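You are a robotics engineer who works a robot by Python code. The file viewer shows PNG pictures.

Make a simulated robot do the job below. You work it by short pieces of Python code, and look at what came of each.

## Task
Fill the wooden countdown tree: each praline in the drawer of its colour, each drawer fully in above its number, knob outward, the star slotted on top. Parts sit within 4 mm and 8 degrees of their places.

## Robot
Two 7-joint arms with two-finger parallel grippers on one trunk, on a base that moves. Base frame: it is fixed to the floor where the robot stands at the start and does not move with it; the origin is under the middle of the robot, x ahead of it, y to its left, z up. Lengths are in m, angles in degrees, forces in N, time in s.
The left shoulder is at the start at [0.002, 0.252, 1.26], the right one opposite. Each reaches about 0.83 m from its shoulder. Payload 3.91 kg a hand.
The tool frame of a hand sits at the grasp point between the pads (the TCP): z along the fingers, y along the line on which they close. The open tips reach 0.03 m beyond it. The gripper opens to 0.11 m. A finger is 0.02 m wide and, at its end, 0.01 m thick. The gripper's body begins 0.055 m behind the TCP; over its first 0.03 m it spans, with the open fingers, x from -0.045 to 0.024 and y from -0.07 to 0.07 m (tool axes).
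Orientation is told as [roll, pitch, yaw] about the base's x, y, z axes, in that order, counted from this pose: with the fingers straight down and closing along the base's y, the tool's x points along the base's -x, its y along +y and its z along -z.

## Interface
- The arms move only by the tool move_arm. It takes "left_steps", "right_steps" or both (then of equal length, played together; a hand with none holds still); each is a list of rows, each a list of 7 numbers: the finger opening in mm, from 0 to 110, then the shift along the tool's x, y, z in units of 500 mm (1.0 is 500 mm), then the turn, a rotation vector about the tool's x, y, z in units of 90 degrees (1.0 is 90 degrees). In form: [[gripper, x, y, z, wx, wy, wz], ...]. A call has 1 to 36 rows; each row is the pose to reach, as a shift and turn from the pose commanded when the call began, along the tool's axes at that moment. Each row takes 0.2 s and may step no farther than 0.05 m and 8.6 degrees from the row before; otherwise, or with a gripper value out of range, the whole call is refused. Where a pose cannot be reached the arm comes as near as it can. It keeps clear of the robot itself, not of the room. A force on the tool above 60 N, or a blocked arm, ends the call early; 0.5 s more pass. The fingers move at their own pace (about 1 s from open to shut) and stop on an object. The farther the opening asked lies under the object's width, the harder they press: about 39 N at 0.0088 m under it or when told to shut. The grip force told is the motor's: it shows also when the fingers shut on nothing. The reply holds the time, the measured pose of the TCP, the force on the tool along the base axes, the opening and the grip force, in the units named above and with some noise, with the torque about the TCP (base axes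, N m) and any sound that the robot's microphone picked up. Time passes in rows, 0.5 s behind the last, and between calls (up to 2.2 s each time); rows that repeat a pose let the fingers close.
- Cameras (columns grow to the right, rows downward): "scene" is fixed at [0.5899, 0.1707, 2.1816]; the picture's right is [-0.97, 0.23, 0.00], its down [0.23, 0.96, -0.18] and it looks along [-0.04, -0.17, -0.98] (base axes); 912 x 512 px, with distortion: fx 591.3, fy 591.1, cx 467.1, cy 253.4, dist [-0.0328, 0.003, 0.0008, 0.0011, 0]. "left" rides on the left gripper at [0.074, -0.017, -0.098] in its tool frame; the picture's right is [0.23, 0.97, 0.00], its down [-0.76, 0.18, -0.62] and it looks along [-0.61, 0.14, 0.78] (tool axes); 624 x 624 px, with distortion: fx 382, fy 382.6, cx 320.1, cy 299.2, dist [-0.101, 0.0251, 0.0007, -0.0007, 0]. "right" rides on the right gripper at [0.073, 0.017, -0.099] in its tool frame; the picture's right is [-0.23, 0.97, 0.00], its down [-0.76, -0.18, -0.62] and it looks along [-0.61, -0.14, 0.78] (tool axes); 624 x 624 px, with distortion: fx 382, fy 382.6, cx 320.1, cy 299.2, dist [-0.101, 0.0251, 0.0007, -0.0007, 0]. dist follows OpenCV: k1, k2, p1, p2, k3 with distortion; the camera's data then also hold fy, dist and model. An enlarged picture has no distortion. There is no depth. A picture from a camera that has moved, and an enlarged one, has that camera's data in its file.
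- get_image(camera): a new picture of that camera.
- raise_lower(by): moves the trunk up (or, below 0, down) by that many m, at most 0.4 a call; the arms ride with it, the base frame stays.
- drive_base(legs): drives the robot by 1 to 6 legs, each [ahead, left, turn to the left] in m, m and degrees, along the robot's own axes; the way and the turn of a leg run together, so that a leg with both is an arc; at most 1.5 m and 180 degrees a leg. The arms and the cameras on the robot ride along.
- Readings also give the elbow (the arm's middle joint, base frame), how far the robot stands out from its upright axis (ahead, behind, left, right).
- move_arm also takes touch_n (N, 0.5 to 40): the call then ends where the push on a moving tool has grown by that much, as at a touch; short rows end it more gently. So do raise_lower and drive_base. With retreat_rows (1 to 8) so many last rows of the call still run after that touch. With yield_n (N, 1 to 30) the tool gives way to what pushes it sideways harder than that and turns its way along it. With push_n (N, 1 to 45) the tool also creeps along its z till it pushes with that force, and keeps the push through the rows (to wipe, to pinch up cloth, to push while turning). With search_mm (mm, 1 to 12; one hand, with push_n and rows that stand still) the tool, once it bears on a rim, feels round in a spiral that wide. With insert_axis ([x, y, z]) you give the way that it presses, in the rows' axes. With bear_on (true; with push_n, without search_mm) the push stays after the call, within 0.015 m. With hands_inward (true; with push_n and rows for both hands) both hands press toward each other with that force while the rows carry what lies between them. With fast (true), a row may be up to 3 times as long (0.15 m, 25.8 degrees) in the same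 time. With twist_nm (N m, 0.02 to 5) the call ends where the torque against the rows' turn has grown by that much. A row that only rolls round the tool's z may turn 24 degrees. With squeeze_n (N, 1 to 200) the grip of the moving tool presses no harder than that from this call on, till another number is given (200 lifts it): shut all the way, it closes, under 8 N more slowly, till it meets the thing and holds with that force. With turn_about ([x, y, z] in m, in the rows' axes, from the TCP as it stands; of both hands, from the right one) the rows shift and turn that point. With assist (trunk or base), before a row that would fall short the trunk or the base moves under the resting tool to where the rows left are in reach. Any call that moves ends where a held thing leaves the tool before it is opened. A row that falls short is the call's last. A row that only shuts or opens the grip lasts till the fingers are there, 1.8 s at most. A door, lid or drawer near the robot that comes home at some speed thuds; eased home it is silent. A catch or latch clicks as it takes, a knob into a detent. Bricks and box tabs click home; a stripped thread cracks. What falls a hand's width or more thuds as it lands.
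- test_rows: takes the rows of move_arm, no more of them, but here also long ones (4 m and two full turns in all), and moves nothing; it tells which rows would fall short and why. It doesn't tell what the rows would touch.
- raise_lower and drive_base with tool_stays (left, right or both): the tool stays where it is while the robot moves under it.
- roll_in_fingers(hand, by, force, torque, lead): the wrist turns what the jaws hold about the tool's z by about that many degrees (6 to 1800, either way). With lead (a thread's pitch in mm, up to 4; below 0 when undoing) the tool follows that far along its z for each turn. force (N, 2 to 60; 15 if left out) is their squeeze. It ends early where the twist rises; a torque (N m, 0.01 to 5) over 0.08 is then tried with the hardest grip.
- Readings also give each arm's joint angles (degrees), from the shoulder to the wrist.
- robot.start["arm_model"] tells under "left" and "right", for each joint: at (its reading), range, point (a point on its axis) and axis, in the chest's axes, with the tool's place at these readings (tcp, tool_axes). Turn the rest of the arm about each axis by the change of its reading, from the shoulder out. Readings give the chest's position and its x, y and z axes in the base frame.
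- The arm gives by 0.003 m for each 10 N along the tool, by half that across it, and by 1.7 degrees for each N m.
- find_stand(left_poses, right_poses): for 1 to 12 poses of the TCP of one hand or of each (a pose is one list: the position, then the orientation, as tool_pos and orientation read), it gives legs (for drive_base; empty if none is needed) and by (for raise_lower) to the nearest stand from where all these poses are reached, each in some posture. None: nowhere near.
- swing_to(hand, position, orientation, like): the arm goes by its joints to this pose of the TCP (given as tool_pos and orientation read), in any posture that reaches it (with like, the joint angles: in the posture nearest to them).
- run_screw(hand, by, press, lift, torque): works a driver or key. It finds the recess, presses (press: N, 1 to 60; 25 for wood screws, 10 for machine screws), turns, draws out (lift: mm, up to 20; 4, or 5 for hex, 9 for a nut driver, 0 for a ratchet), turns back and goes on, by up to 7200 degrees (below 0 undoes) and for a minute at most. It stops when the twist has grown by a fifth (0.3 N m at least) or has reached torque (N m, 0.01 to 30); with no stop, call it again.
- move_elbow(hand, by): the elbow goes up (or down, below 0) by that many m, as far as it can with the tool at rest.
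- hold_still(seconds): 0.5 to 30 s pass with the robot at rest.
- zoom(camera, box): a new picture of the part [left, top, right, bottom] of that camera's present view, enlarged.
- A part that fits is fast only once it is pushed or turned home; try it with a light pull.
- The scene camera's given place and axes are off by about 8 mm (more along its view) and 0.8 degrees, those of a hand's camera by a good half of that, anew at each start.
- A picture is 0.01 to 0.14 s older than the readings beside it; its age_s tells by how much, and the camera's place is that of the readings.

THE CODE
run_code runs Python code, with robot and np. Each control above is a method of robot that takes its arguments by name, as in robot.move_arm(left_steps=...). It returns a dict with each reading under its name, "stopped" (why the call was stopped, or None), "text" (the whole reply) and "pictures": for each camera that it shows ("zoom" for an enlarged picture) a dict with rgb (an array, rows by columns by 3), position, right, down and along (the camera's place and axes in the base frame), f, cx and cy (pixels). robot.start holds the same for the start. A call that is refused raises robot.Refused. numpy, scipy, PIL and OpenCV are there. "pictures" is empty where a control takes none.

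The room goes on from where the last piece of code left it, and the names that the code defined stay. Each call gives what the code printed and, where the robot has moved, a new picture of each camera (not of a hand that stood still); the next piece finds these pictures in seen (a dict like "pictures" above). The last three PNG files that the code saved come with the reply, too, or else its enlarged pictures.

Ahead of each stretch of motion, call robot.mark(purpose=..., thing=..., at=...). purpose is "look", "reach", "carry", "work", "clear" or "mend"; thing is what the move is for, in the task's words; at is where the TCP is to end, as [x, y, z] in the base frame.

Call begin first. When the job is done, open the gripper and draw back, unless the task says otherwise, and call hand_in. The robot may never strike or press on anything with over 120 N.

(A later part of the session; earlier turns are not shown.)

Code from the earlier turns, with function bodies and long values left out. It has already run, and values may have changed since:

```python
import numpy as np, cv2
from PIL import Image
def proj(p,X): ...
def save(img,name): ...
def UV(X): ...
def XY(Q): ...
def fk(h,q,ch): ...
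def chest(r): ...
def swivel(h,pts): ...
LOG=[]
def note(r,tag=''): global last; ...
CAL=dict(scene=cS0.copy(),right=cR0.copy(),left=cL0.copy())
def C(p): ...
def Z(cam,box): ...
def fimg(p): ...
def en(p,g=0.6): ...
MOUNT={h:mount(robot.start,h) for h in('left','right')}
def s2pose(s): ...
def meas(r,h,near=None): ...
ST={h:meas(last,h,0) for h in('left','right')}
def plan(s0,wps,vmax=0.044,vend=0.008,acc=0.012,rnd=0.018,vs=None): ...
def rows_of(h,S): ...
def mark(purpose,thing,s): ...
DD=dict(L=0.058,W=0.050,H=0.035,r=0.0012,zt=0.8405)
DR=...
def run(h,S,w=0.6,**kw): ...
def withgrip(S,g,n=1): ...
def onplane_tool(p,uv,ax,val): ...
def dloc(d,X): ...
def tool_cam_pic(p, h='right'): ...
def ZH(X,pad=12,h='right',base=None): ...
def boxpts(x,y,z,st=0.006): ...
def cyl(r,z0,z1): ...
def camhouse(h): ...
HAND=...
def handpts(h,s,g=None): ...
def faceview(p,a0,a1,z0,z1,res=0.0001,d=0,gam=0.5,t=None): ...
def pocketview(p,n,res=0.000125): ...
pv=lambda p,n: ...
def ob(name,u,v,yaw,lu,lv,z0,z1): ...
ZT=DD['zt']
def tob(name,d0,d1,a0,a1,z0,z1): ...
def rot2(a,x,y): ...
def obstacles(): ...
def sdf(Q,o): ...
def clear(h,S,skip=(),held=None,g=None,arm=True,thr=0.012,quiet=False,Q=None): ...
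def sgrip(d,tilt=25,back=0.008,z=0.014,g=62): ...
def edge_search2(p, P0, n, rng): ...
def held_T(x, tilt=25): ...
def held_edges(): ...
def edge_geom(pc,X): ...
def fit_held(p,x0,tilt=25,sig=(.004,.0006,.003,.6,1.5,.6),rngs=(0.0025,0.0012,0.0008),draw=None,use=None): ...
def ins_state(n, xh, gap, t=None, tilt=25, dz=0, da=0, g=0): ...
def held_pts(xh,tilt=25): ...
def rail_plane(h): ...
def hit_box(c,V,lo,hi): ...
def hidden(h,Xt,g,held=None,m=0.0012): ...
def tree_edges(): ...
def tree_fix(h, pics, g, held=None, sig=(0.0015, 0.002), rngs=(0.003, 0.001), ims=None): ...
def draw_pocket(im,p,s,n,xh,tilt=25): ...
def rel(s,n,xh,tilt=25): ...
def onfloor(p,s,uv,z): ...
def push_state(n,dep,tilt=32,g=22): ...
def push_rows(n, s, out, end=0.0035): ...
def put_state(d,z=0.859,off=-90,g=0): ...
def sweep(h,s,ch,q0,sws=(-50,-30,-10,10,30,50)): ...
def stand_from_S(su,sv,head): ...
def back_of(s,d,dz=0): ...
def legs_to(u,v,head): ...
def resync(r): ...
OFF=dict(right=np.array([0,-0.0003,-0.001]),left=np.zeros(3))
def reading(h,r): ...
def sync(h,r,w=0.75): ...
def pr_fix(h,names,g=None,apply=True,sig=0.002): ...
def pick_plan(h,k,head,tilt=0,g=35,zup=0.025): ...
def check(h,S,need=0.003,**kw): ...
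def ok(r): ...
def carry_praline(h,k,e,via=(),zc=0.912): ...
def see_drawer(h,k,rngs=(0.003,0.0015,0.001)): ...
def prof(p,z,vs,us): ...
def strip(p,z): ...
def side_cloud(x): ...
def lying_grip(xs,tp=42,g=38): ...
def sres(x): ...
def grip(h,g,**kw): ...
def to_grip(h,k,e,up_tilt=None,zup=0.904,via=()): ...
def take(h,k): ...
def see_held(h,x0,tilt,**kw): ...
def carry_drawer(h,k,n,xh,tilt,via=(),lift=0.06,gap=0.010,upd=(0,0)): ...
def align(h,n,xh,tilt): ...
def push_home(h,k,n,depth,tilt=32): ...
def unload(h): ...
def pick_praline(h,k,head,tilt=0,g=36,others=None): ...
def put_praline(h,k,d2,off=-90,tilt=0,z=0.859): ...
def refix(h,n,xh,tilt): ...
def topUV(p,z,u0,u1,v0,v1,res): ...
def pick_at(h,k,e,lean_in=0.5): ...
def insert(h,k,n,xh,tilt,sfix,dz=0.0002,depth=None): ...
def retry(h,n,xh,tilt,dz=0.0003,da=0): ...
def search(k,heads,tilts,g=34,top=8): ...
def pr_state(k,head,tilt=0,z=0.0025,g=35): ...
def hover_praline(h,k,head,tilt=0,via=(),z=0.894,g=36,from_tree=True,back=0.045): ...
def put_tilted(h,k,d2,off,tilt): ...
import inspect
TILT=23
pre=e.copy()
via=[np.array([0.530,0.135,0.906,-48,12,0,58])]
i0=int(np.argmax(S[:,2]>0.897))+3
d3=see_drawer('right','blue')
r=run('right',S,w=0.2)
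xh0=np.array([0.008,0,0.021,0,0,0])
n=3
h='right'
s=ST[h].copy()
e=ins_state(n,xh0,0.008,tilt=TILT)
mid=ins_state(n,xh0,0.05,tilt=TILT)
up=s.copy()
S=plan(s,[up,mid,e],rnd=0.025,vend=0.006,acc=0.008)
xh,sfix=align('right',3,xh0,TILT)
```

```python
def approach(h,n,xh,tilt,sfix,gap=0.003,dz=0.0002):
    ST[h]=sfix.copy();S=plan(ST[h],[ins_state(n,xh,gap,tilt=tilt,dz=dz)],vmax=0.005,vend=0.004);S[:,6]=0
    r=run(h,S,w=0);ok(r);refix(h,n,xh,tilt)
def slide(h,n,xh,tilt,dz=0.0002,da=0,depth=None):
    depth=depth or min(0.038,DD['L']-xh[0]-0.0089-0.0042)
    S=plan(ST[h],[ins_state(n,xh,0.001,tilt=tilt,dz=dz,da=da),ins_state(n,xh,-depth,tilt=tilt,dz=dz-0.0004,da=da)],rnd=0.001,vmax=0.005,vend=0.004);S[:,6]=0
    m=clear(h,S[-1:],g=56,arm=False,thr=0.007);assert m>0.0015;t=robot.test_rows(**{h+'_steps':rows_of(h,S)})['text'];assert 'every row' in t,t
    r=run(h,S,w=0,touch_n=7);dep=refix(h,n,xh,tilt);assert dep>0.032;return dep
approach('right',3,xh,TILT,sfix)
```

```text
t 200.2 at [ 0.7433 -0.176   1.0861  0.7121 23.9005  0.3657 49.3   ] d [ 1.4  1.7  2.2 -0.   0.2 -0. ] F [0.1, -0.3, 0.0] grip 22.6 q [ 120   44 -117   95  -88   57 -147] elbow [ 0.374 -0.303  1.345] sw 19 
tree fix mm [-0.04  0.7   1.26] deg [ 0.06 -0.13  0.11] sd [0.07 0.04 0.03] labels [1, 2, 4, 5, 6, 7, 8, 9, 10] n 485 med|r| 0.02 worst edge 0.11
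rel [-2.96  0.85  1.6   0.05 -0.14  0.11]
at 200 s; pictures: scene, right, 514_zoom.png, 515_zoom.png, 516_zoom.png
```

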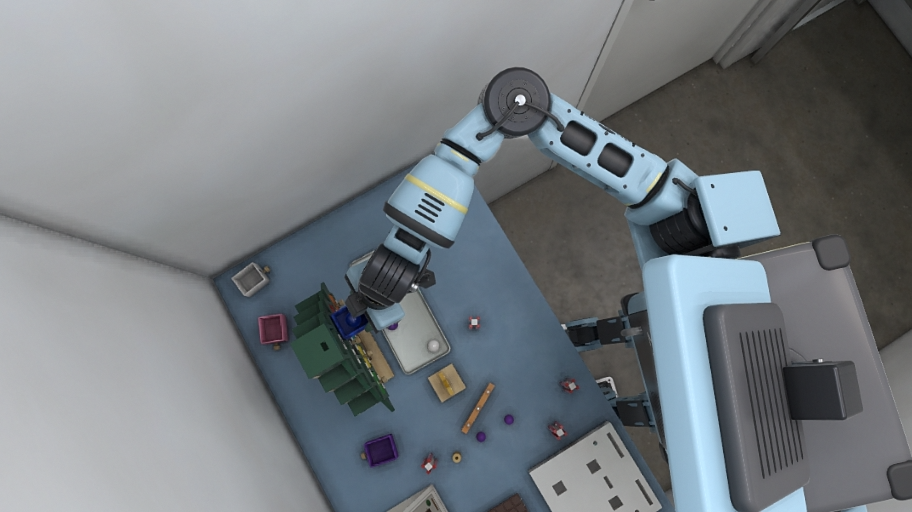

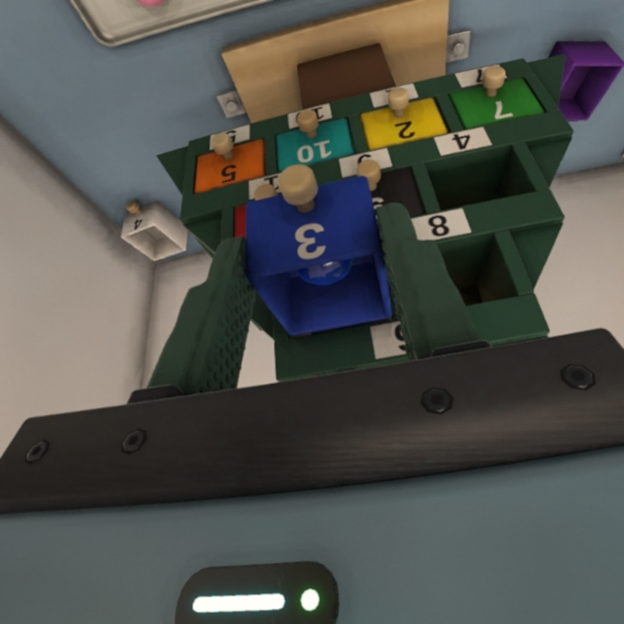

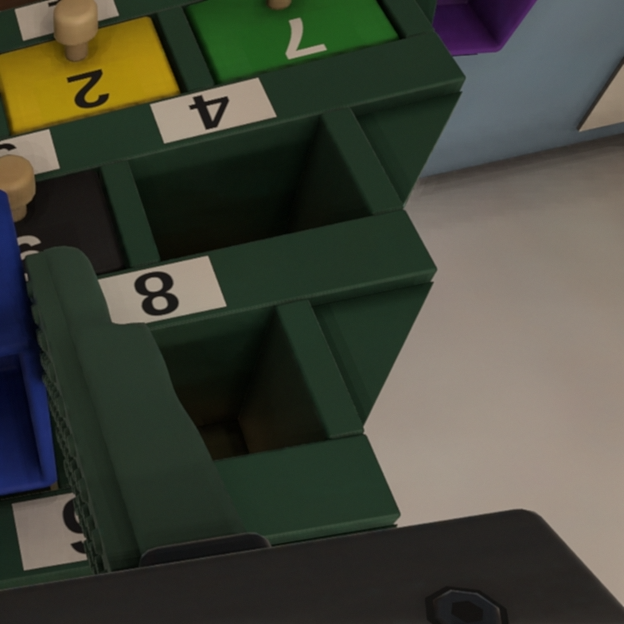

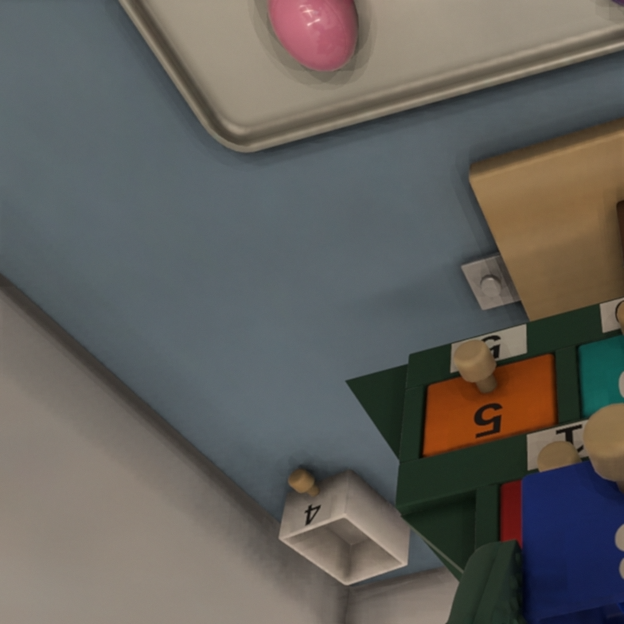

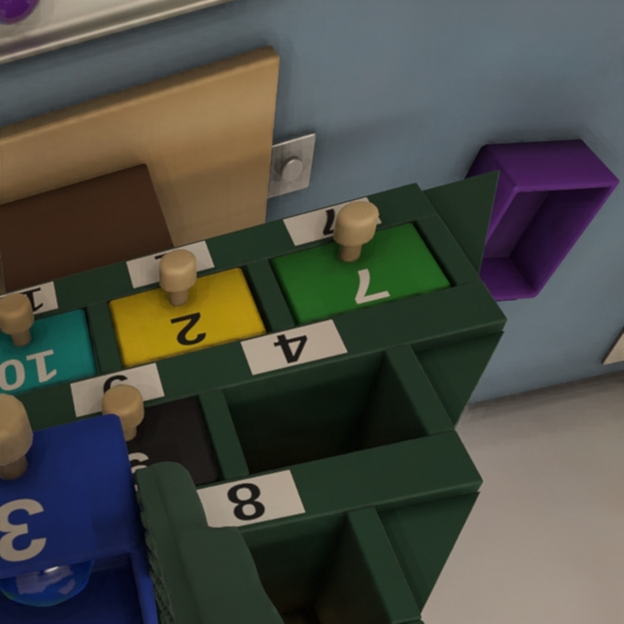

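```python
dep=slide('right',3,xh,TILT,dz=0.0006,da=0.0003)
```

```text
clear: [('fing-wing22', 3.1, 0), ('fing-row2', 3.1, 0), ('fing-wing23', 3.3, 0), ('body-row3', 5.7, 0)]
t 202.2 at [ 0.7791 -0.1766  1.0843  0.672  24.0003  0.2741 49.3   ] d [-1.2  0.2  0.4 -0.1  0.3 -0.1] F [-0.8, -0.6, 4.0] grip 23.3 q [ 117   39 -115   86  -86   57 -151] elbow [ 0.406 -0.284  1.338] sw 19 
tree fix mm [-2.54  0.42 -0.08] deg [-0.08 -0.28  0.03] sd [0.06 0.04 0.03] labels [1, 2, 4, 5, 6, 7, 8, 9, 10] n 442 med|r| 0.023 worst edge 0.13
rel [32.92  0.75  0.42 -0.08 -0.28  0.03]
at 202 s; pictures: scene, right, 522_zoom.png, 523_zoom.png, 524_zoom.png
```

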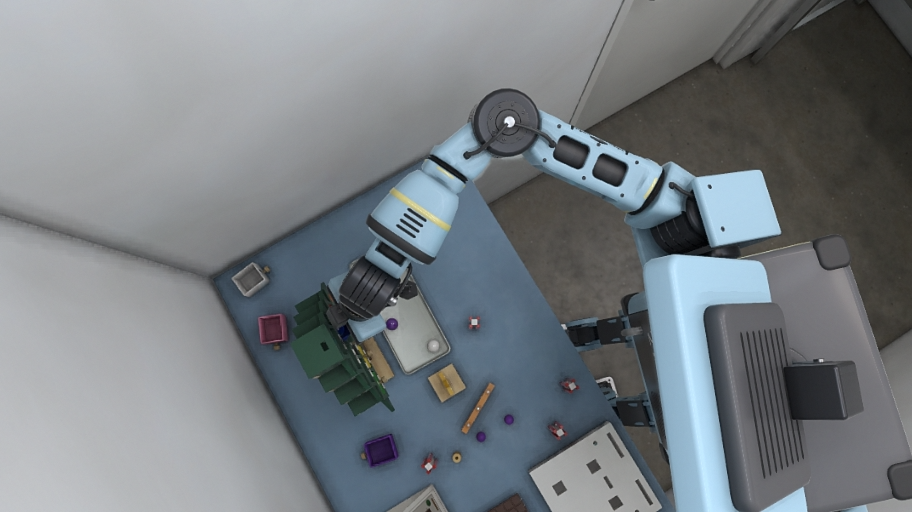

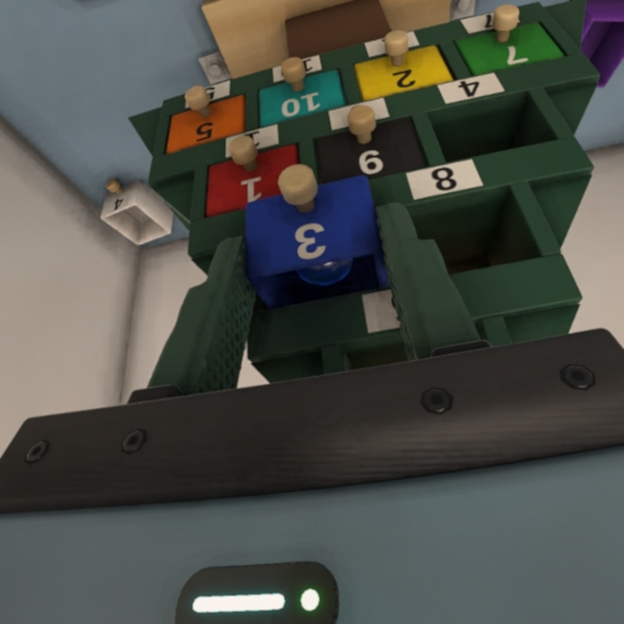

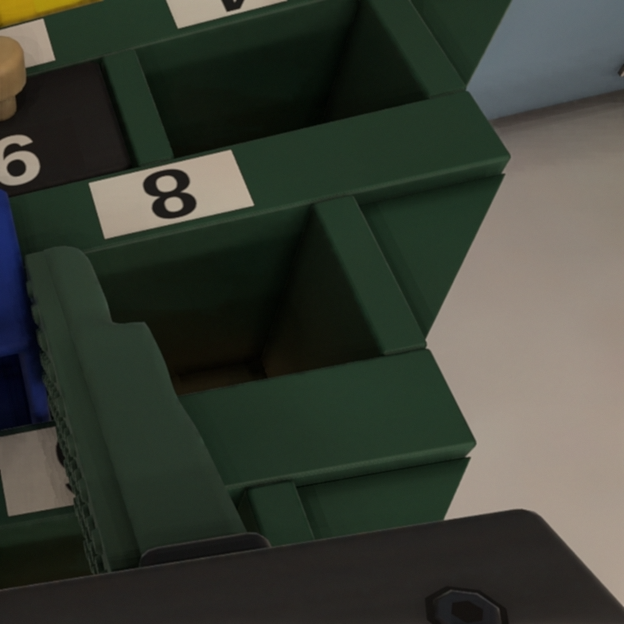

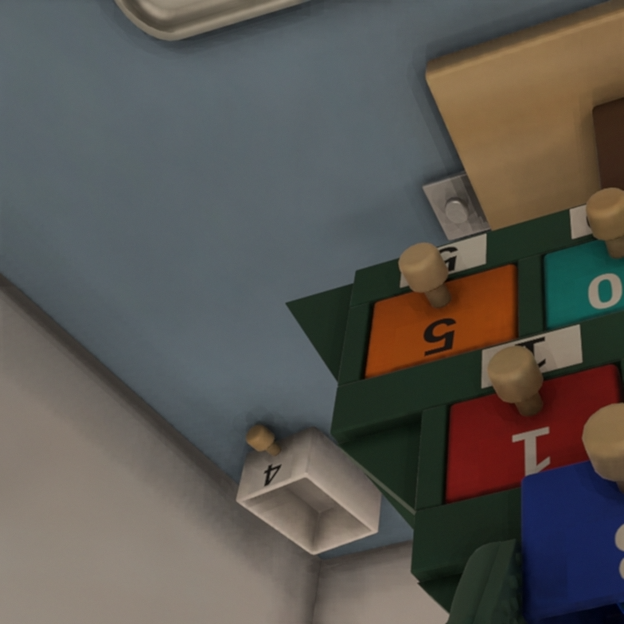

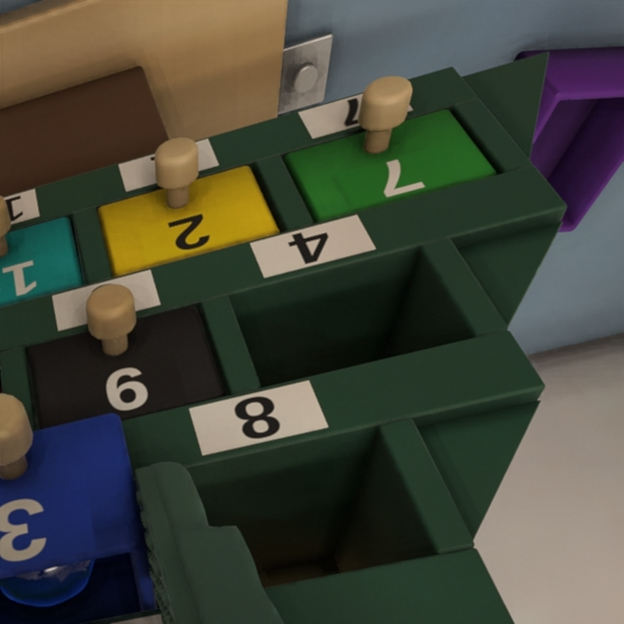

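```python
push_home('right','blue',3,dep,tilt=32)
save(np.array(Image.open('a.png'))[::-1,::-1],'a.png')
```

```text
t 204.0 at [ 0.7564 -0.1799  1.078   0.7554 31.8002  0.17   56.5   ] d [ 1.2 -2.6  2.5 -0.2 -0.2  0.2] F [1.4, -0.1, -0.3] grip 0.1 q [ 118   46 -117   99  -98   50 -141] elbow [ 0.369 -0.307  1.33 ] sw 18 
tree fix mm [-0.32 -0.27  0.73] deg [0.08 0.25 0.03] sd [0.06 0.04 0.03] labels [1, 2, 3, 4, 5, 6, 7, 8, 9, 10] n 440 med|r| 0.031 worst edge 0.16
t 208.0 stopped in row 11 (right hand): the force on the tool changed by as much as was asked; the commanded pose now lies on the row's line, as far along as the tool got F [-1.9, -0.7, -0.7] corner depth -0.15
at 208 s; pictures: scene, right, a.png
```

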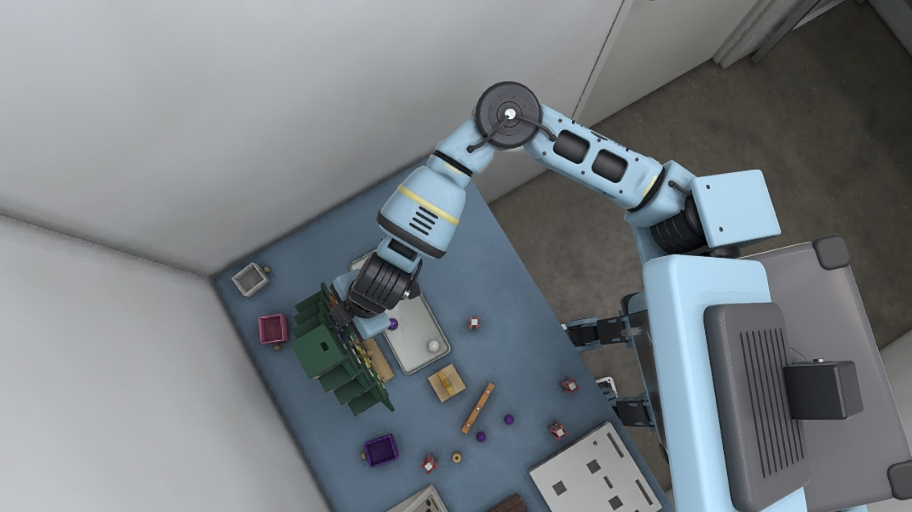

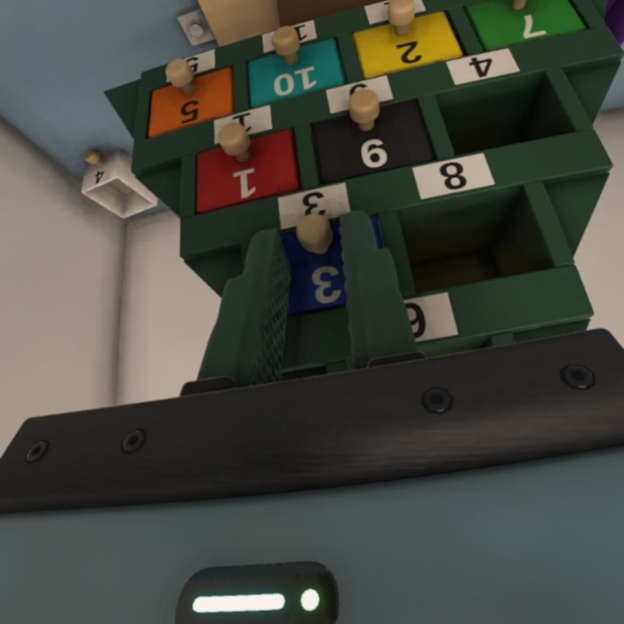

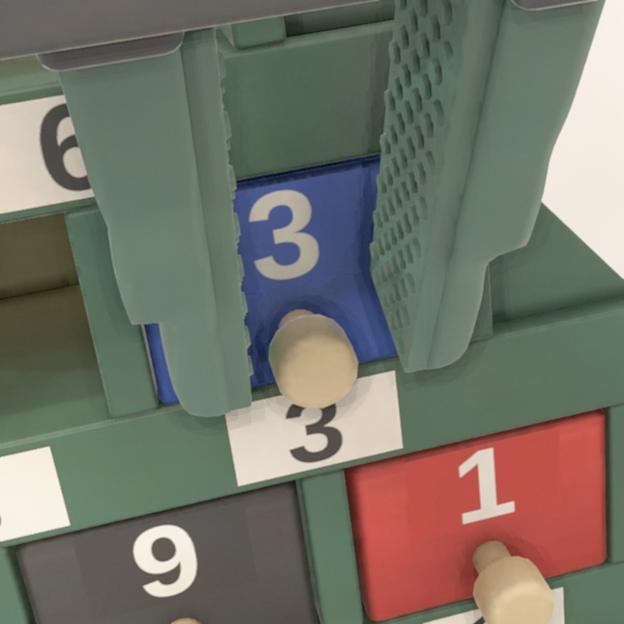

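```python
for h in ('right','left'):
    P,R,pts,axs=fk(h,last[h+'_joint angles'],chest(last))
    print(h,[UV(p).round(3) for p in pts],np.linalg.norm(pts[3]-pts[1]).round(4),np.linalg.norm(pts[5]-pts[3]).round(4),np.linalg.norm(P-pts[5]).round(4))
    q=np.array(last[h+'_joint angles'])
    for j4 in(2,10,20,30,40,144):
        q[3]=j4;pts=fk(h,q,chest(last))[2];print(j4,np.linalg.norm(pts[5]-pts[1]).round(3),end='; ')
    print()
print(last['text'])
print(sorted({(round(l['chest position'][2],3),round(l['chest axes'][0][2],3)) for t,l in LOG if 'chest position' in l}))
print(robot.start['chest position'],robot.start['chest axes'])
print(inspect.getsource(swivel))
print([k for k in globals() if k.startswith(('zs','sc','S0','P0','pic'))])
```

```text
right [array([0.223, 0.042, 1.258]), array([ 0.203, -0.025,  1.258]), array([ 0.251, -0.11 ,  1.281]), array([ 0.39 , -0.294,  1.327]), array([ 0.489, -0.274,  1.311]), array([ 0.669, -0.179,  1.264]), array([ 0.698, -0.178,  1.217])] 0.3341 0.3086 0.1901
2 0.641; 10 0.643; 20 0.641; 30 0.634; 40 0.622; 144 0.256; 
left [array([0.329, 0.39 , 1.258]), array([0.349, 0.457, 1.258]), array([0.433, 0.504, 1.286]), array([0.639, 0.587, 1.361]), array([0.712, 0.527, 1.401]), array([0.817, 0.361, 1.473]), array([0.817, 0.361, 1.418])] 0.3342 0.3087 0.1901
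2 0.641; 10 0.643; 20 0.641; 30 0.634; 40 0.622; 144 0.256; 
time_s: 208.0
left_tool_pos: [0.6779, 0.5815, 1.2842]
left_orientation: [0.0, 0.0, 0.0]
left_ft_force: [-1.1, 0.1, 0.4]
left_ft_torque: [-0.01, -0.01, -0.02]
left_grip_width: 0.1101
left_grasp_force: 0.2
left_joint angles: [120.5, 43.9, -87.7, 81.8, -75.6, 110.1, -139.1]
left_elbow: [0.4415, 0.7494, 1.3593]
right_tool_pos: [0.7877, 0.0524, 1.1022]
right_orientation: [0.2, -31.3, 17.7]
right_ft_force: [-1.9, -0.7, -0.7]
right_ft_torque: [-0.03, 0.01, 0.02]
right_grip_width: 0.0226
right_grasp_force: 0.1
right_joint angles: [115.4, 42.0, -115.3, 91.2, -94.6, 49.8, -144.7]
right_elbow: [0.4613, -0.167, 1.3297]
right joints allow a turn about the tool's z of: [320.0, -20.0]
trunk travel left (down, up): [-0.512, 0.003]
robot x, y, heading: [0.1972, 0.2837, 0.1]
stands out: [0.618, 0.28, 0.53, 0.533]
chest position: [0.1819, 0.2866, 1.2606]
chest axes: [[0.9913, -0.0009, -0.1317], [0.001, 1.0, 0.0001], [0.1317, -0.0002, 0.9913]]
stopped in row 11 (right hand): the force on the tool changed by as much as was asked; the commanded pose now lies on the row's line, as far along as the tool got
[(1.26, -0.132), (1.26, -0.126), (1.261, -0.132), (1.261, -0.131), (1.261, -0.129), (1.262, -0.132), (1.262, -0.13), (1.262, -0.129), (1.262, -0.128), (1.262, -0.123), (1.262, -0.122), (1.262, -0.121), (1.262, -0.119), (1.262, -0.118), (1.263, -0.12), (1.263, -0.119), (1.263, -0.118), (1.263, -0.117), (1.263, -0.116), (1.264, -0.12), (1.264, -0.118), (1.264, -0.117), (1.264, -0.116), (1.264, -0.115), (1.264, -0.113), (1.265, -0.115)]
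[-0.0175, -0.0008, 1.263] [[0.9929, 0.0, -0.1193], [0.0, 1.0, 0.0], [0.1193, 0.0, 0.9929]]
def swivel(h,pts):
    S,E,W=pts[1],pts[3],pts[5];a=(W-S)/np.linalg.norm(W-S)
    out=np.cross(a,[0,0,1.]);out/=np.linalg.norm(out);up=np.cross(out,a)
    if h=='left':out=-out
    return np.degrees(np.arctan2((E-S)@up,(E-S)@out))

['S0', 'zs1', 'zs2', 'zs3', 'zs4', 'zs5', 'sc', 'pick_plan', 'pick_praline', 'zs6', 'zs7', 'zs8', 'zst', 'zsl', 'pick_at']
at 208 s; pictures: none, as the robot has not moved
```

```python
p=Z('scene',[520,220,800,512]);pc=C(p);im=en(p,0.6).copy()
bx,by,bh=last['robot x, y, heading']
for z,col in((0.848,(255,0,0)),(0.93,(0,255,0))):
    for x in(-0.1,-0.05,0,0.05,0.1,0.15):
        X=np.array([[bx+x,by+y,z] for y in np.linspace(-0.2,0.2,9)]);uv=proj(pc,X)
        for q in uv:cv2.circle(im,tuple(np.round(q).astype(int).tolist()),2,col,-1)
        cv2.putText(im,str(x),tuple(np.round(uv[0]).astype(int).tolist()),0,0.4,col,1)
save(cv2.resize(im,None,fx=1.8,fy=1.8),'a.png');print(im.shape)
```

```text
(514, 912, 3)
at 208 s; pictures: a.png
```

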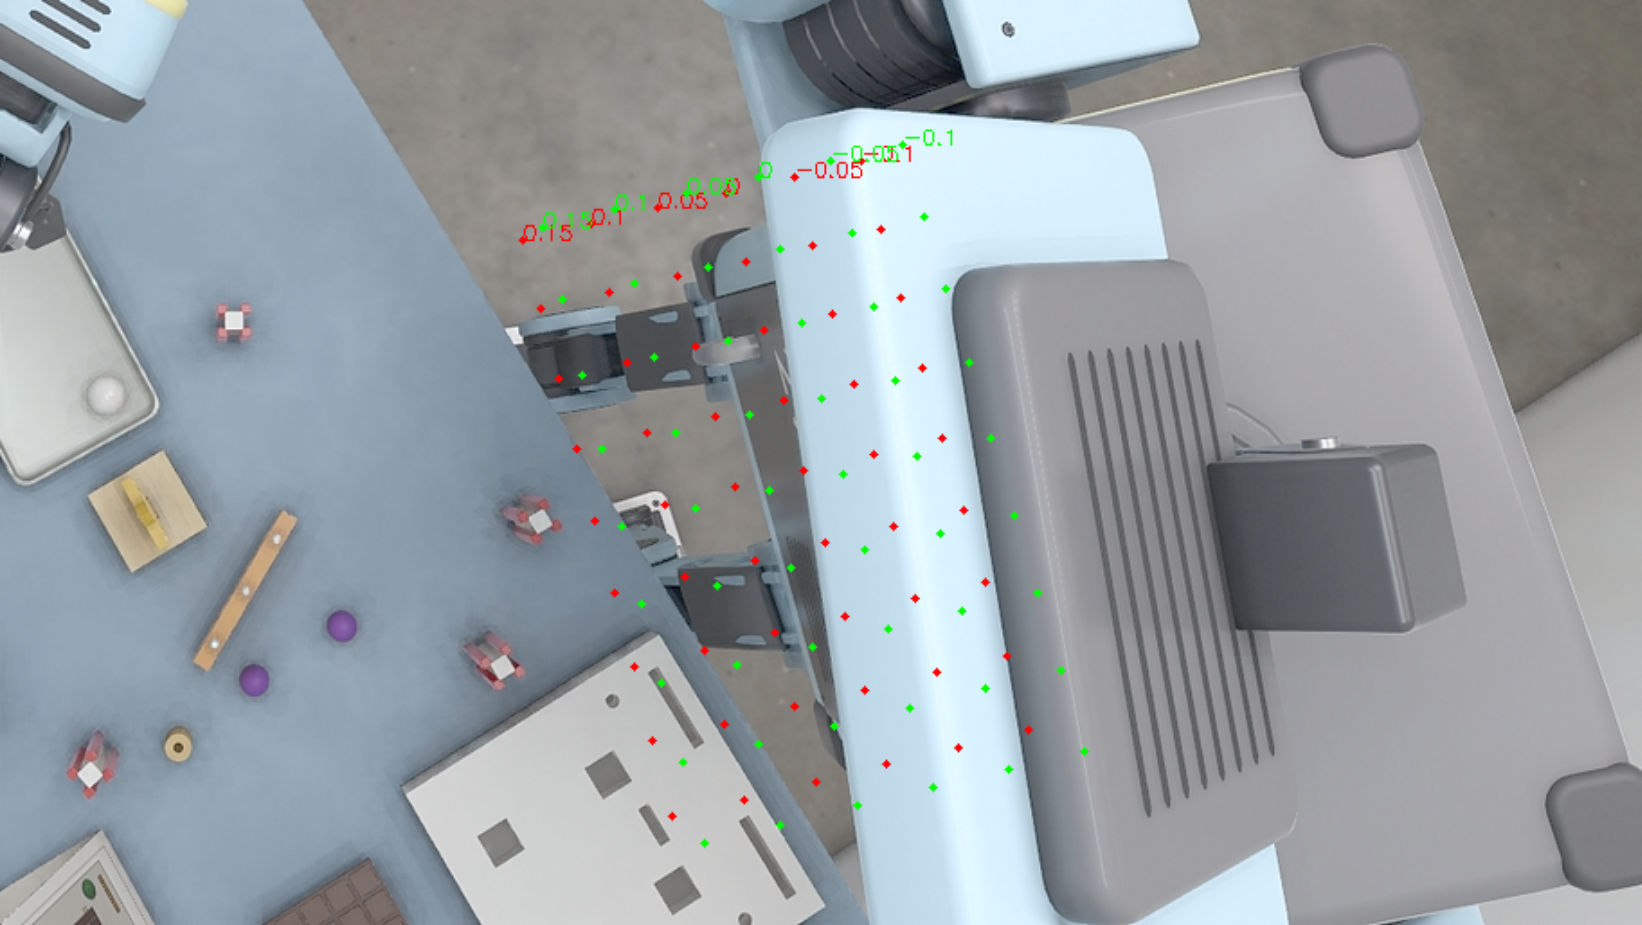

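```python
print(OFF,{k:np.round(v,4) for k,v in CAL.items()},MOUNT.keys(),{k:(v.min(0).round(3),v.max(0).round(3)) for k,v in HAND['left'].items()})
sync('left',last,1.0);print(ST['left'].round(4))
search('purple',range(-100,10,10),[0,10,15,20],top=14)
def mgrip(d,head,tilt,along=0.0,z=0.018,g=66):
    c=d[:2]+rot2(d[2],along,0);return np.array([c[0],c[1],ZT+z,head,tilt,0,g])
d=DR['purple'];ch=chest(last);q0=last['left_joint angles']
for tl in(10,15,20):
    e=mgrip(d,d[2]-180,tl,0.0,0.02);print(tl,end=' ');clear('left',e,arm=False,thr=0.03,skip=('table',));print(sweep('left',e,ch,q0,(-20,0,20)))
```

```text
{'right': array([ 0.    , -0.0001, -0.0017]), 'left': array([0., 0., 0.])} {'scene': array([ 0.0001,  0.0017,  0.0239, -0.0012, -0.0045, -0.0084]), 'right': array([ 0.0021, -0.0007,  0.0011, -0.0029,  0.0018,  0.0044]), 'left': array([ 0.0063,  0.0059,  0.0006, -0.0003, -0.0036,  0.0015])} dict_keys(['left', 'right']) {'body': (array([-0.046, -0.057, -0.125]), array([ 0.025,  0.057, -0.055])), 'wrist': (array([-0.047, -0.047, -0.235]), array([ 0.047,  0.047, -0.125])), 'cam': (array([ 0.03 , -0.04 , -0.131]), array([ 0.108,  0.002, -0.086]))}
[  0.8171   0.3606   1.2537 -16.8308   0.0051   0.0099 110.    ]
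purple [(15.0, 0, 20), (13.9, 0, 15), (13.0, 0, 10), (11.3, -10, 20), (10.1, -10, 15), (9.2, -10, 10), (7.4, -20, 20), (6.1, -20, 15), (5.0, -20, 10), (4.7, -30, 20), (4.3, 0, 0), (3.4, -40, 20), (3.0, -30, 15), (2.1, -40, 15)]
10 clear: [('fing-Dpurple', 8.0, 0), ('body-wing00', 18.8, 0), ('body-wing01', 21.7, 0), ('body-wing02', 27.6, 0)]

   sw -20 [  78.  -11.  -77.   22. -119.   71. -140.] e0.000 [0.615 0.281 1.158]
   sw 0 [  82.  -11.  -96.   22. -100.   67. -139.] e0.000 [0.619 0.28  1.168]
   sw 20 [  85.  -12. -115.   22.  -80.   63. -139.] e0.000 [0.62  0.277 1.178]
15 clear: [('fing-Dpurple', 8.0, 0), ('body-wing00', 13.0, 0), ('body-wing01', 18.6, 0), ('body-wing02', 26.6, 0)]

   sw -20 [  76.   -4.  -78.   38. -126.   71. -130.] e0.000 [0.63  0.317 1.141]
   sw 0 [  82.   -4.  -96.   38. -108.   65. -127.] e0.000 [0.638 0.316 1.166]
   sw 20 [  88.   -5. -115.   38.  -90.   58. -126.] e0.000 [0.641 0.308 1.19 ]
20 clear: [('fing-Dpurple', 8.0, 0), ('body-wing00', 10.0, 0), ('body-wing01', 18.3, 0), ('fing-wing00', 25.2, 0), ('body-wing02', 26.6, 0), ('body-cane4', 26.8, 0)]

   sw -20 [  74.   -0.  -78.   47. -132.   70. -124.] e0.000 [0.634 0.337 1.13 ]
   sw 0 [  82.   -0.  -97.   47. -115.   63. -119.] e0.000 [0.646 0.335 1.162]
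   sw 20 [  89.   -2. -115.   47.  -99.   56. -116.] e0.000 [0.65  0.324 1.195]
at 208 s; pictures: none, as the robot has not moved
```

```python
def stretch(S,n):
    if len(S)>=n:return S
    return np.vstack([S,np.tile(S[-1],(n-len(S),1))])
def retime(s0,S,n):
    A=np.vstack([s0,S]);t=np.linspace(0,1,len(A));tt=np.linspace(0,1,n+1)[1:]
    out=np.stack([np.interp(tt,t,A[:,j]) for j in range(7)],1);out[:,6]=S[np.minimum((tt*len(S)).astype(int),len(S)-1),6];return out
def run2(SL,SR,w=0.6,**kw):
    assert len(SL)==len(SR)<=36
    r=note(robot.move_arm(left_steps=rows_of('left',SL),right_steps=rows_of('right',SR),**kw),'both')
    if r['stopped'] or any('short' in k for k in r):
        print('STOPPED',r['text']);resync(r);return r
    for h,S in(('left',SL),('right',SR)):
        ST[h]=S[-1].copy();m=meas(r,h,S[-1][3]);d=m-ST[h];sync(h,r,w)
        print(h,'t',r['time_s'],'at',m.round(4),'d',np.r_[d[:3]*1000,d[3:6]].round(1),'F',r[h+'_ft_force'],'q',np.round(r[h+'_joint angles']).astype(int),'elbow',UV(r[h+'_elbow']).round(3))
    return r
unload('right')
eL=mgrip(DR['purple'],DR['purple'][2]-180,18,-0.004,0.02,66);aL=eL.copy();aL[2]=0.906;aL[:2]+=rot2(eL[3],-0.006,0);vL=aL.copy();vL[2]=0.97;vL[1]+=0.012
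SL=plan(ST['left'],[vL,aL],rnd=0.025);SL[:,6]=66
eR=pr_state('purple',-10,15,0.0025,34);aR=eR.copy();aR[2]=0.894;aR[:2]+=rot2(-10,-(0.894-eR[2])*np.tan(np.radians(15))*0.5,0);vR=aR.copy();vR[2]=0.95;vR[0]-=0.008;vR[4]=20
SR=plan(ST['right'],[back_of(ST['right'],0.045,0.002),vR,aR],rnd=0.02);SR[:,6]=34
n_=max(len(SL),len(SR));print(len(SL),len(SR));SL=retime(ST['left'],SL,n_);SR=retime(ST['right'],SR,n_)
print(clear('left',SL,thr=0.025),clear('right',SR,thr=0.02))
print(robot.test_rows(left_steps=rows_of('left',SL),right_steps=rows_of('right',SR))['text'])
```

```text
13 8
rows 13 pred q [  88.    1. -102.   50. -106.   65. -119.] elbow [0.656 0.339 1.196] min v,z 0.339 1.196 err 0.0
clear: [('fing-Dpurple', 20.2, 12)]
rows 13 pred q [ 101.   36. -122.   89. -100.   50. -127.] elbow [ 0.426 -0.274  1.259] min v,z -0.311 1.259 err 0.0
clear: [('fing-wing22', 9.3, 0), ('fing-row2', 9.3, 0), ('fing-TKblue', 9.3, 0), ('fing-wing21', 11.3, 0), ('fing-wing23', 12.2, 0), ('fing-row3', 17.6, 0), ('fing-wing30', 19.2, 0), ('fing-Ppurple', 19.5, 12)]
0.020239657007029 0.009291061338284492
every row is in reach
at 208 s; pictures: scene
```

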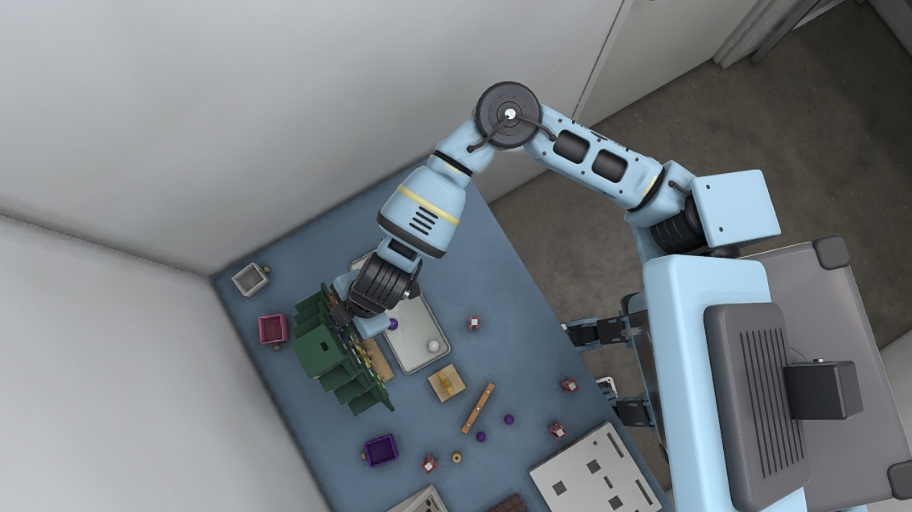

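```python
mark('reach','purple drawer',eL);r=run2(SL,SR);ok(r)
d2=see_drawer('left','purple')
pr_fix('right',['purple','white','pink'])
```

```text
left t 211.1 at [  0.8674   0.0639   0.9055 -11.2736  18.0004  -0.3804  66.2   ] d [ 1.5 -0.9 -0.5  0.   0.  -0.4] F [0.8, -0.3, -0.1] q [  89    1 -103   51 -105   64 -118] elbow [0.66  0.341 1.2  ]
right t 211.1 at [  0.722   -0.1579   0.8935 -10.1233  15.5      0.0964  34.6   ] d [ 3.4 -1.  -0.5 -0.1  0.5  0.1] F [0.8, -0.1, 0.3] q [ 100   36 -121   90 -101   50 -127] elbow [ 0.429 -0.278  1.255]
purple [  0.8683   0.0642 168.8073] n 92 med|r| 0.22
  shift [ 0.4 -0.2  0.1]
praline fix [-0.1  0.2  0.6] ['purple', 'pink'] vs reading [-1.   0.6 -0.3]
at 211 s; pictures: scene, right, left, a.png
```

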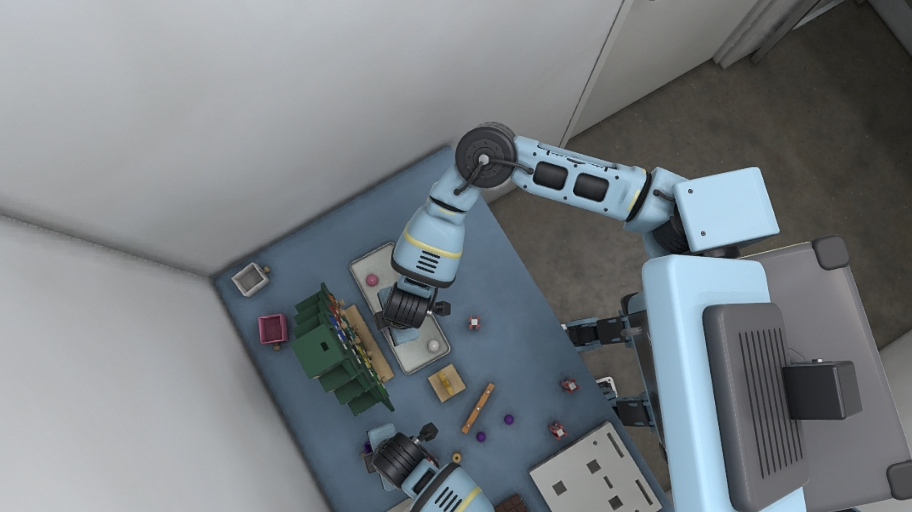

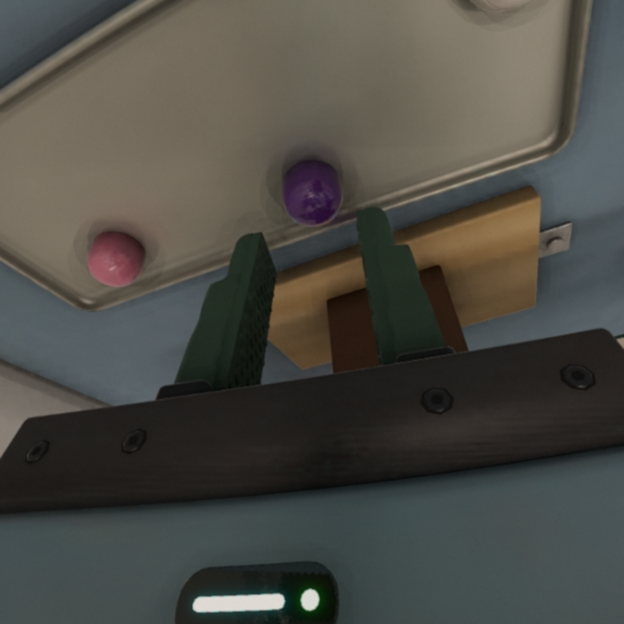

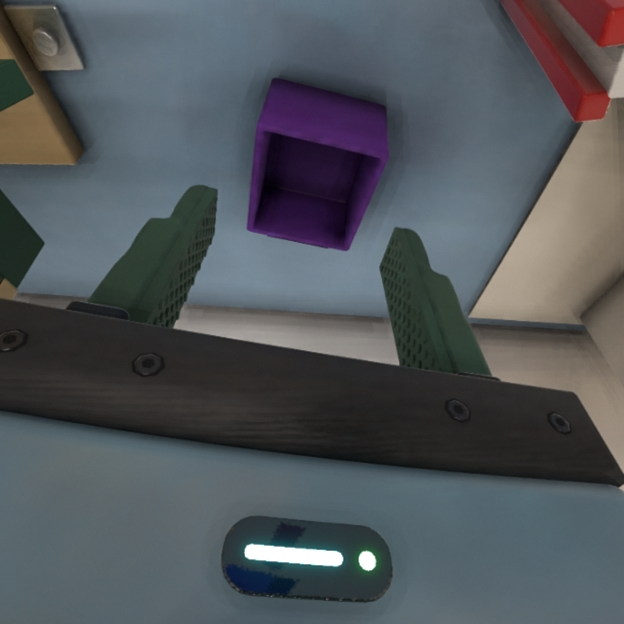

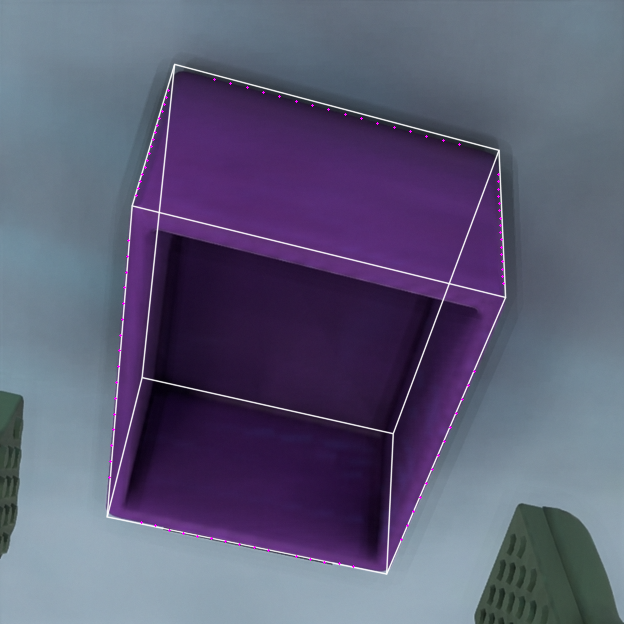

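```python
DR['purple']=d2.copy();eL=mgrip(d2,d2[2]-180,18,-0.004,0.02,66)
S=plan(ST['left'],[eL],vmax=0.014,vend=0.005);S[:,6]=66;check('left',S,0.004);r=run('left',S,w=0.3);ok(r)
take('left','purple')
def rel_pts(h,d):
    P,R=s2pose(ST[h]);X=np.vstack([boxpts((-.029,.029),(-.025,.025),(0,.036)),boxpts((-.048,-.029),(-.007,.007),(.004,.018))])
    W=XY(np.c_[d[:2]+np.array([rot2(d[2],a,b) for a,b in X[:,:2]]),ZT+X[:,2]]);return (W-P)@R
HP=rel_pts('left',d2);s=ST['left'].copy()
dn=np.array([0.538,0.040,0.0]);eD=mgrip(dn,-180,18,-0.004,0.02,0);eD[2]=s[2];aD=eD.copy();aD[2]+=0.025
up=s.copy();up[2]=0.975;up[1]+=0.012;up[3]=-20
via=[np.array([0.70,0.085,0.98,-90,18,0,0]),np.array([0.555,0.048,0.96,-165,18,0,0])]
S=plan(s,[up,*via,aD],rnd=0.03,vend=0.008);S[:,6]=0
print(len(S),clear('left',S,held=HP,g=49.3,thr=0.03,skip=('table',)),clear('left',eD,held=HP,g=62,thr=0.03,skip=('table',),arm=False))
print(robot.test_rows(left_steps=rows_of('left',S))['text'])
```

```text
rows 3 pred q [  84.   -2. -104.   42. -105.   61. -122.] elbow [0.646 0.322 1.175] min v,z 0.322 1.175 err 0.0
clear: [('fing-Dpurple', 7.9, 1)]
t 212.1 at [  0.8728   0.0641   0.8675 -11.2872  18.3001   0.1899  66.2   ] d [ 0.6  0.6 -0.6 -0.1  0.3  0.2] F [-1.1, 1.1, 0.8] grip 0.1 q [  84   -2 -104   42 -106   61 -122] elbow [0.645 0.323 1.177] sw 8 
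t 213.4 at [  0.8731   0.0637   0.8675 -11.2872  18.3001   0.1899  49.    ] d [ 0.8  0.1 -0.4 -0.1  0.2  0.1] F [0.1, -0.1, 0.1] grip 23.2 q [  84   -2 -104   42 -106   61 -122] elbow [0.646 0.321 1.173] sw 8 {'left_mean force': [0.01, -0.13, 0.28], 'right_mean force': [-0.16, -0.02, -0.02]}
rows 25 pred q [  79.    1.  -95.   86.  -91.   79. -172.] elbow [0.646 0.342 1.148] min v,z 0.333 1.148 err 0.456
clear: [('body-wing00', 19.6, 0), ('body-wing01', 22.0, 0), ('held-bar', 27.2, 23), ('body-wing02', 29.6, 0), ('held-cane4', 29.7, 6)]
clear: [('held-bar', 28.8, 0)]
25 0.0195645347158843 0.02878392960242753
left hand would fall short: row 12, 13, 14, 15, 16, 17, 18, 19, 20, 21, 22, 23, 24, 25 (row 12: joint 7 at its end (1 is at the shoulder); short by 0.007 m and 3.0 degrees; another posture of the arm reaches the last pose; with assist the robot looks for a place from which the rows are in reach)
at 213 s; pictures: scene, left
```

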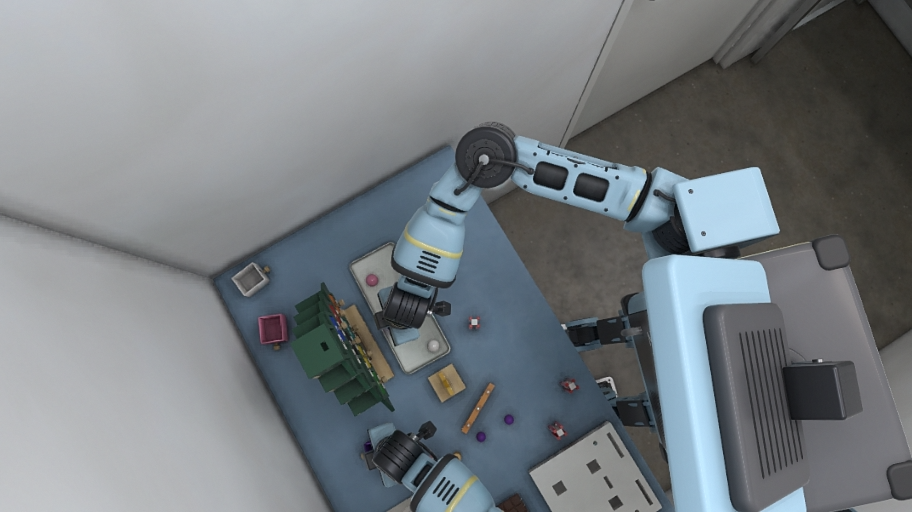

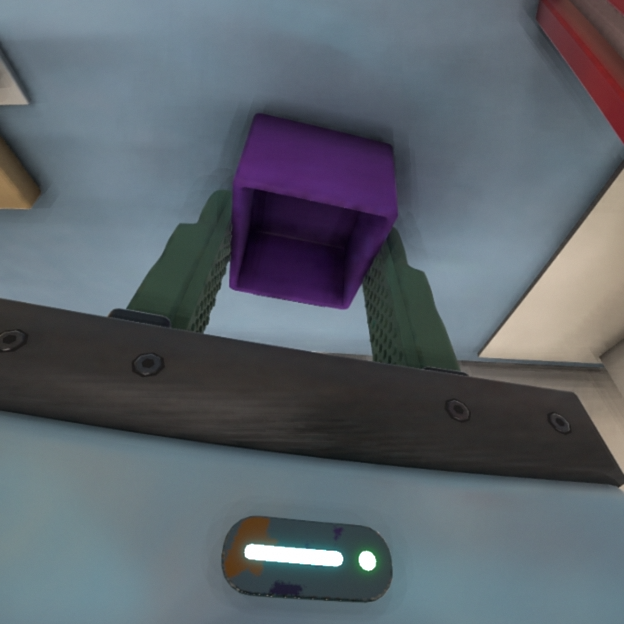

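```python
for c in([0.53,0.015],[0.535,0.025],[0.53,0.03]):
  dn=np.array([*c,-100.0]);print(dn)
  eD=mgrip(dn,dn[2]+180,18,-0.004,0.02,0);eD[2]=s[2]
  clear('left',eD,held=HP,g=62,thr=0.035,skip=('table',),arm=False)
  e=put_state(dn,0.862,90,30);e[4]=15;clear('right',e,thr=0.035,skip=('table',),arm=False)
  clear('right',sgrip(dn,27,0.0085,0.014),thr=0.035,skip=('table',),arm=False)
dn=np.array([0.532,0.022,-100.0]);eD=mgrip(dn,dn[2]+180,18,-0.004,0.02,0);eD[2]=s[2];aD=eD.copy();aD[2]+=0.025
up=s.copy();up[2]=0.975;up[1]+=0.010
via=[np.array([0.72,0.085,0.985,18,18,0,0]),np.array([0.555,0.035,0.955,70,18,0,0])]
S=plan(s,[up,*via,aD],rnd=0.03,vend=0.008);S[:,6]=0
print(len(S),clear('left',S,held=HP,g=49.3,thr=0.035,skip=('table',)))
print(robot.test_rows(left_steps=rows_of('left',np.vstack([S,eD])))['text'])
```

```text
[   0.53     0.015 -100.   ]
clear: [('body-cane3', 19.8, 0), ('fing-cane3', 33.1, 0)]
clear: []
clear: [('fing-bar', 24.5, 0), ('body-cane1', 31.0, 0), ('cam-cane2', 34.1, 0)]
[   0.535    0.025 -100.   ]
clear: [('body-cane3', 28.6, 0), ('cam-cane3', 28.7, 0)]
clear: []
clear: [('fing-bar', 15.2, 0), ('body-cane1', 28.2, 0), ('cam-cane2', 34.5, 0)]
[   0.53    0.03 -100.  ]
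clear: [('cam-cane3', 27.8, 0), ('body-cane3', 32.2, 0)]
clear: []
clear: [('fing-bar', 17.2, 0), ('body-cane1', 21.3, 0), ('cam-cane2', 28.0, 0)]
rows 17 pred q [  83.  -17. -103.   74.  -99.   96.   11.] elbow [0.599 0.249 1.171] min v,z 0.249 1.171 err 0.0
clear: [('body-wing00', 18.7, 0), ('body-wing01', 20.6, 0), ('body-wing02', 27.9, 0), ('held-startip', 30.6, 9), ('body-row0', 33.2, 0)]
17 0.018688338917842873
every row is in reach
at 213 s; pictures: scene
```

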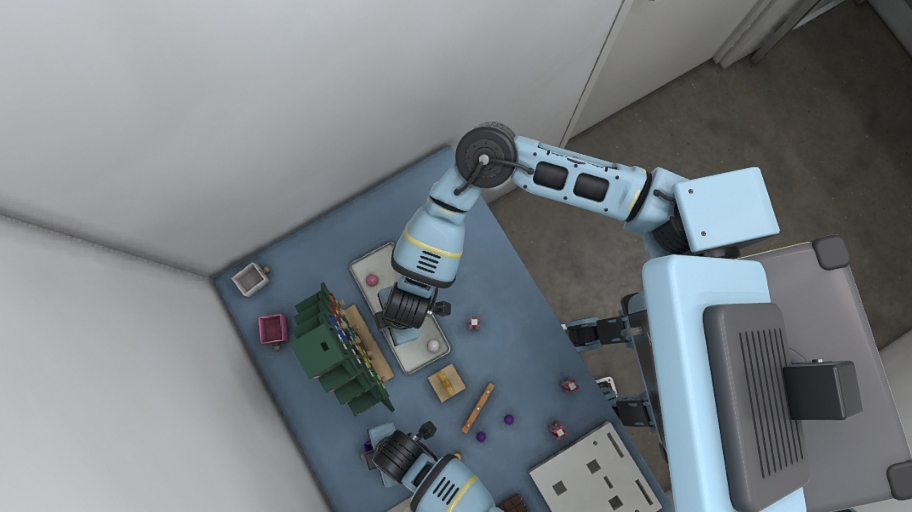

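```python
from scipy.spatial import cKDTree
def handgap(SL,SR):
    out=[]
    for a,b in zip(SL,SR):
        A=np.vstack(list(handpts('left',a).values()));B=np.vstack(list(handpts('right',b).values()));out.append(cKDTree(A).query(B)[0].min())
    return np.round(np.array(out)*1000)
eD[2]=s[2]+0.0006
S=plan(s,[up,*via,aD,eD],rnd=0.025,vend=0.004,acc=0.01,vs=[0.044]*4+[0.012]);S[:,6]=0
print(handgap(S,[ST['right']]*len(S)),S[-5:,:4].round(4))
check('left',S,0.01,held=HP,g=49.3,skip=('table',));assert handgap(S,[ST['right']]*len(S)).min()>30
mark('carry','purple drawer',eD);r=run('left',S);ok(r)
pr_fix('right',['purple','white','pink'],apply=False)
```

```text
[141. 146. 152. 148. 130. 120. 113. 102.  91.  78.  68.  61.  58.  56.  44.  36.  37.  40.  43.] [[ 0.5438  0.0304  0.9237 75.0233]
 [ 0.5366  0.0275  0.9021 78.2649]
 [ 0.5338  0.0264  0.8885 79.5126]
 [ 0.5329  0.026   0.8769 79.9077]
 [ 0.5327  0.0259  0.8684 80.    ]]
rows 19 pred q [  80.  -18. -105.   71. -100.   94.    9.] elbow [0.593 0.248 1.158] min v,z 0.248 1.158 err 0.0
clear: []
t 217.6 at [ 0.534   0.0274  0.8683 80.2121 18.1001  0.1901 49.    ] d [ 1.3  1.5 -0.1  0.2  0.1  0.2] F [-0.6, -0.6, -1.4] grip 22.5 q [  80  -18 -105   71 -100   94    9] elbow [0.594 0.251 1.16 ] sw -1 
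praline fix [-0.3 -0.1  0.1] ['purple', 'pink'] vs reading [-1.5  0.8 -0.5]
at 218 s; pictures: scene, left, 554_zoom.png, 555_zoom.png
```

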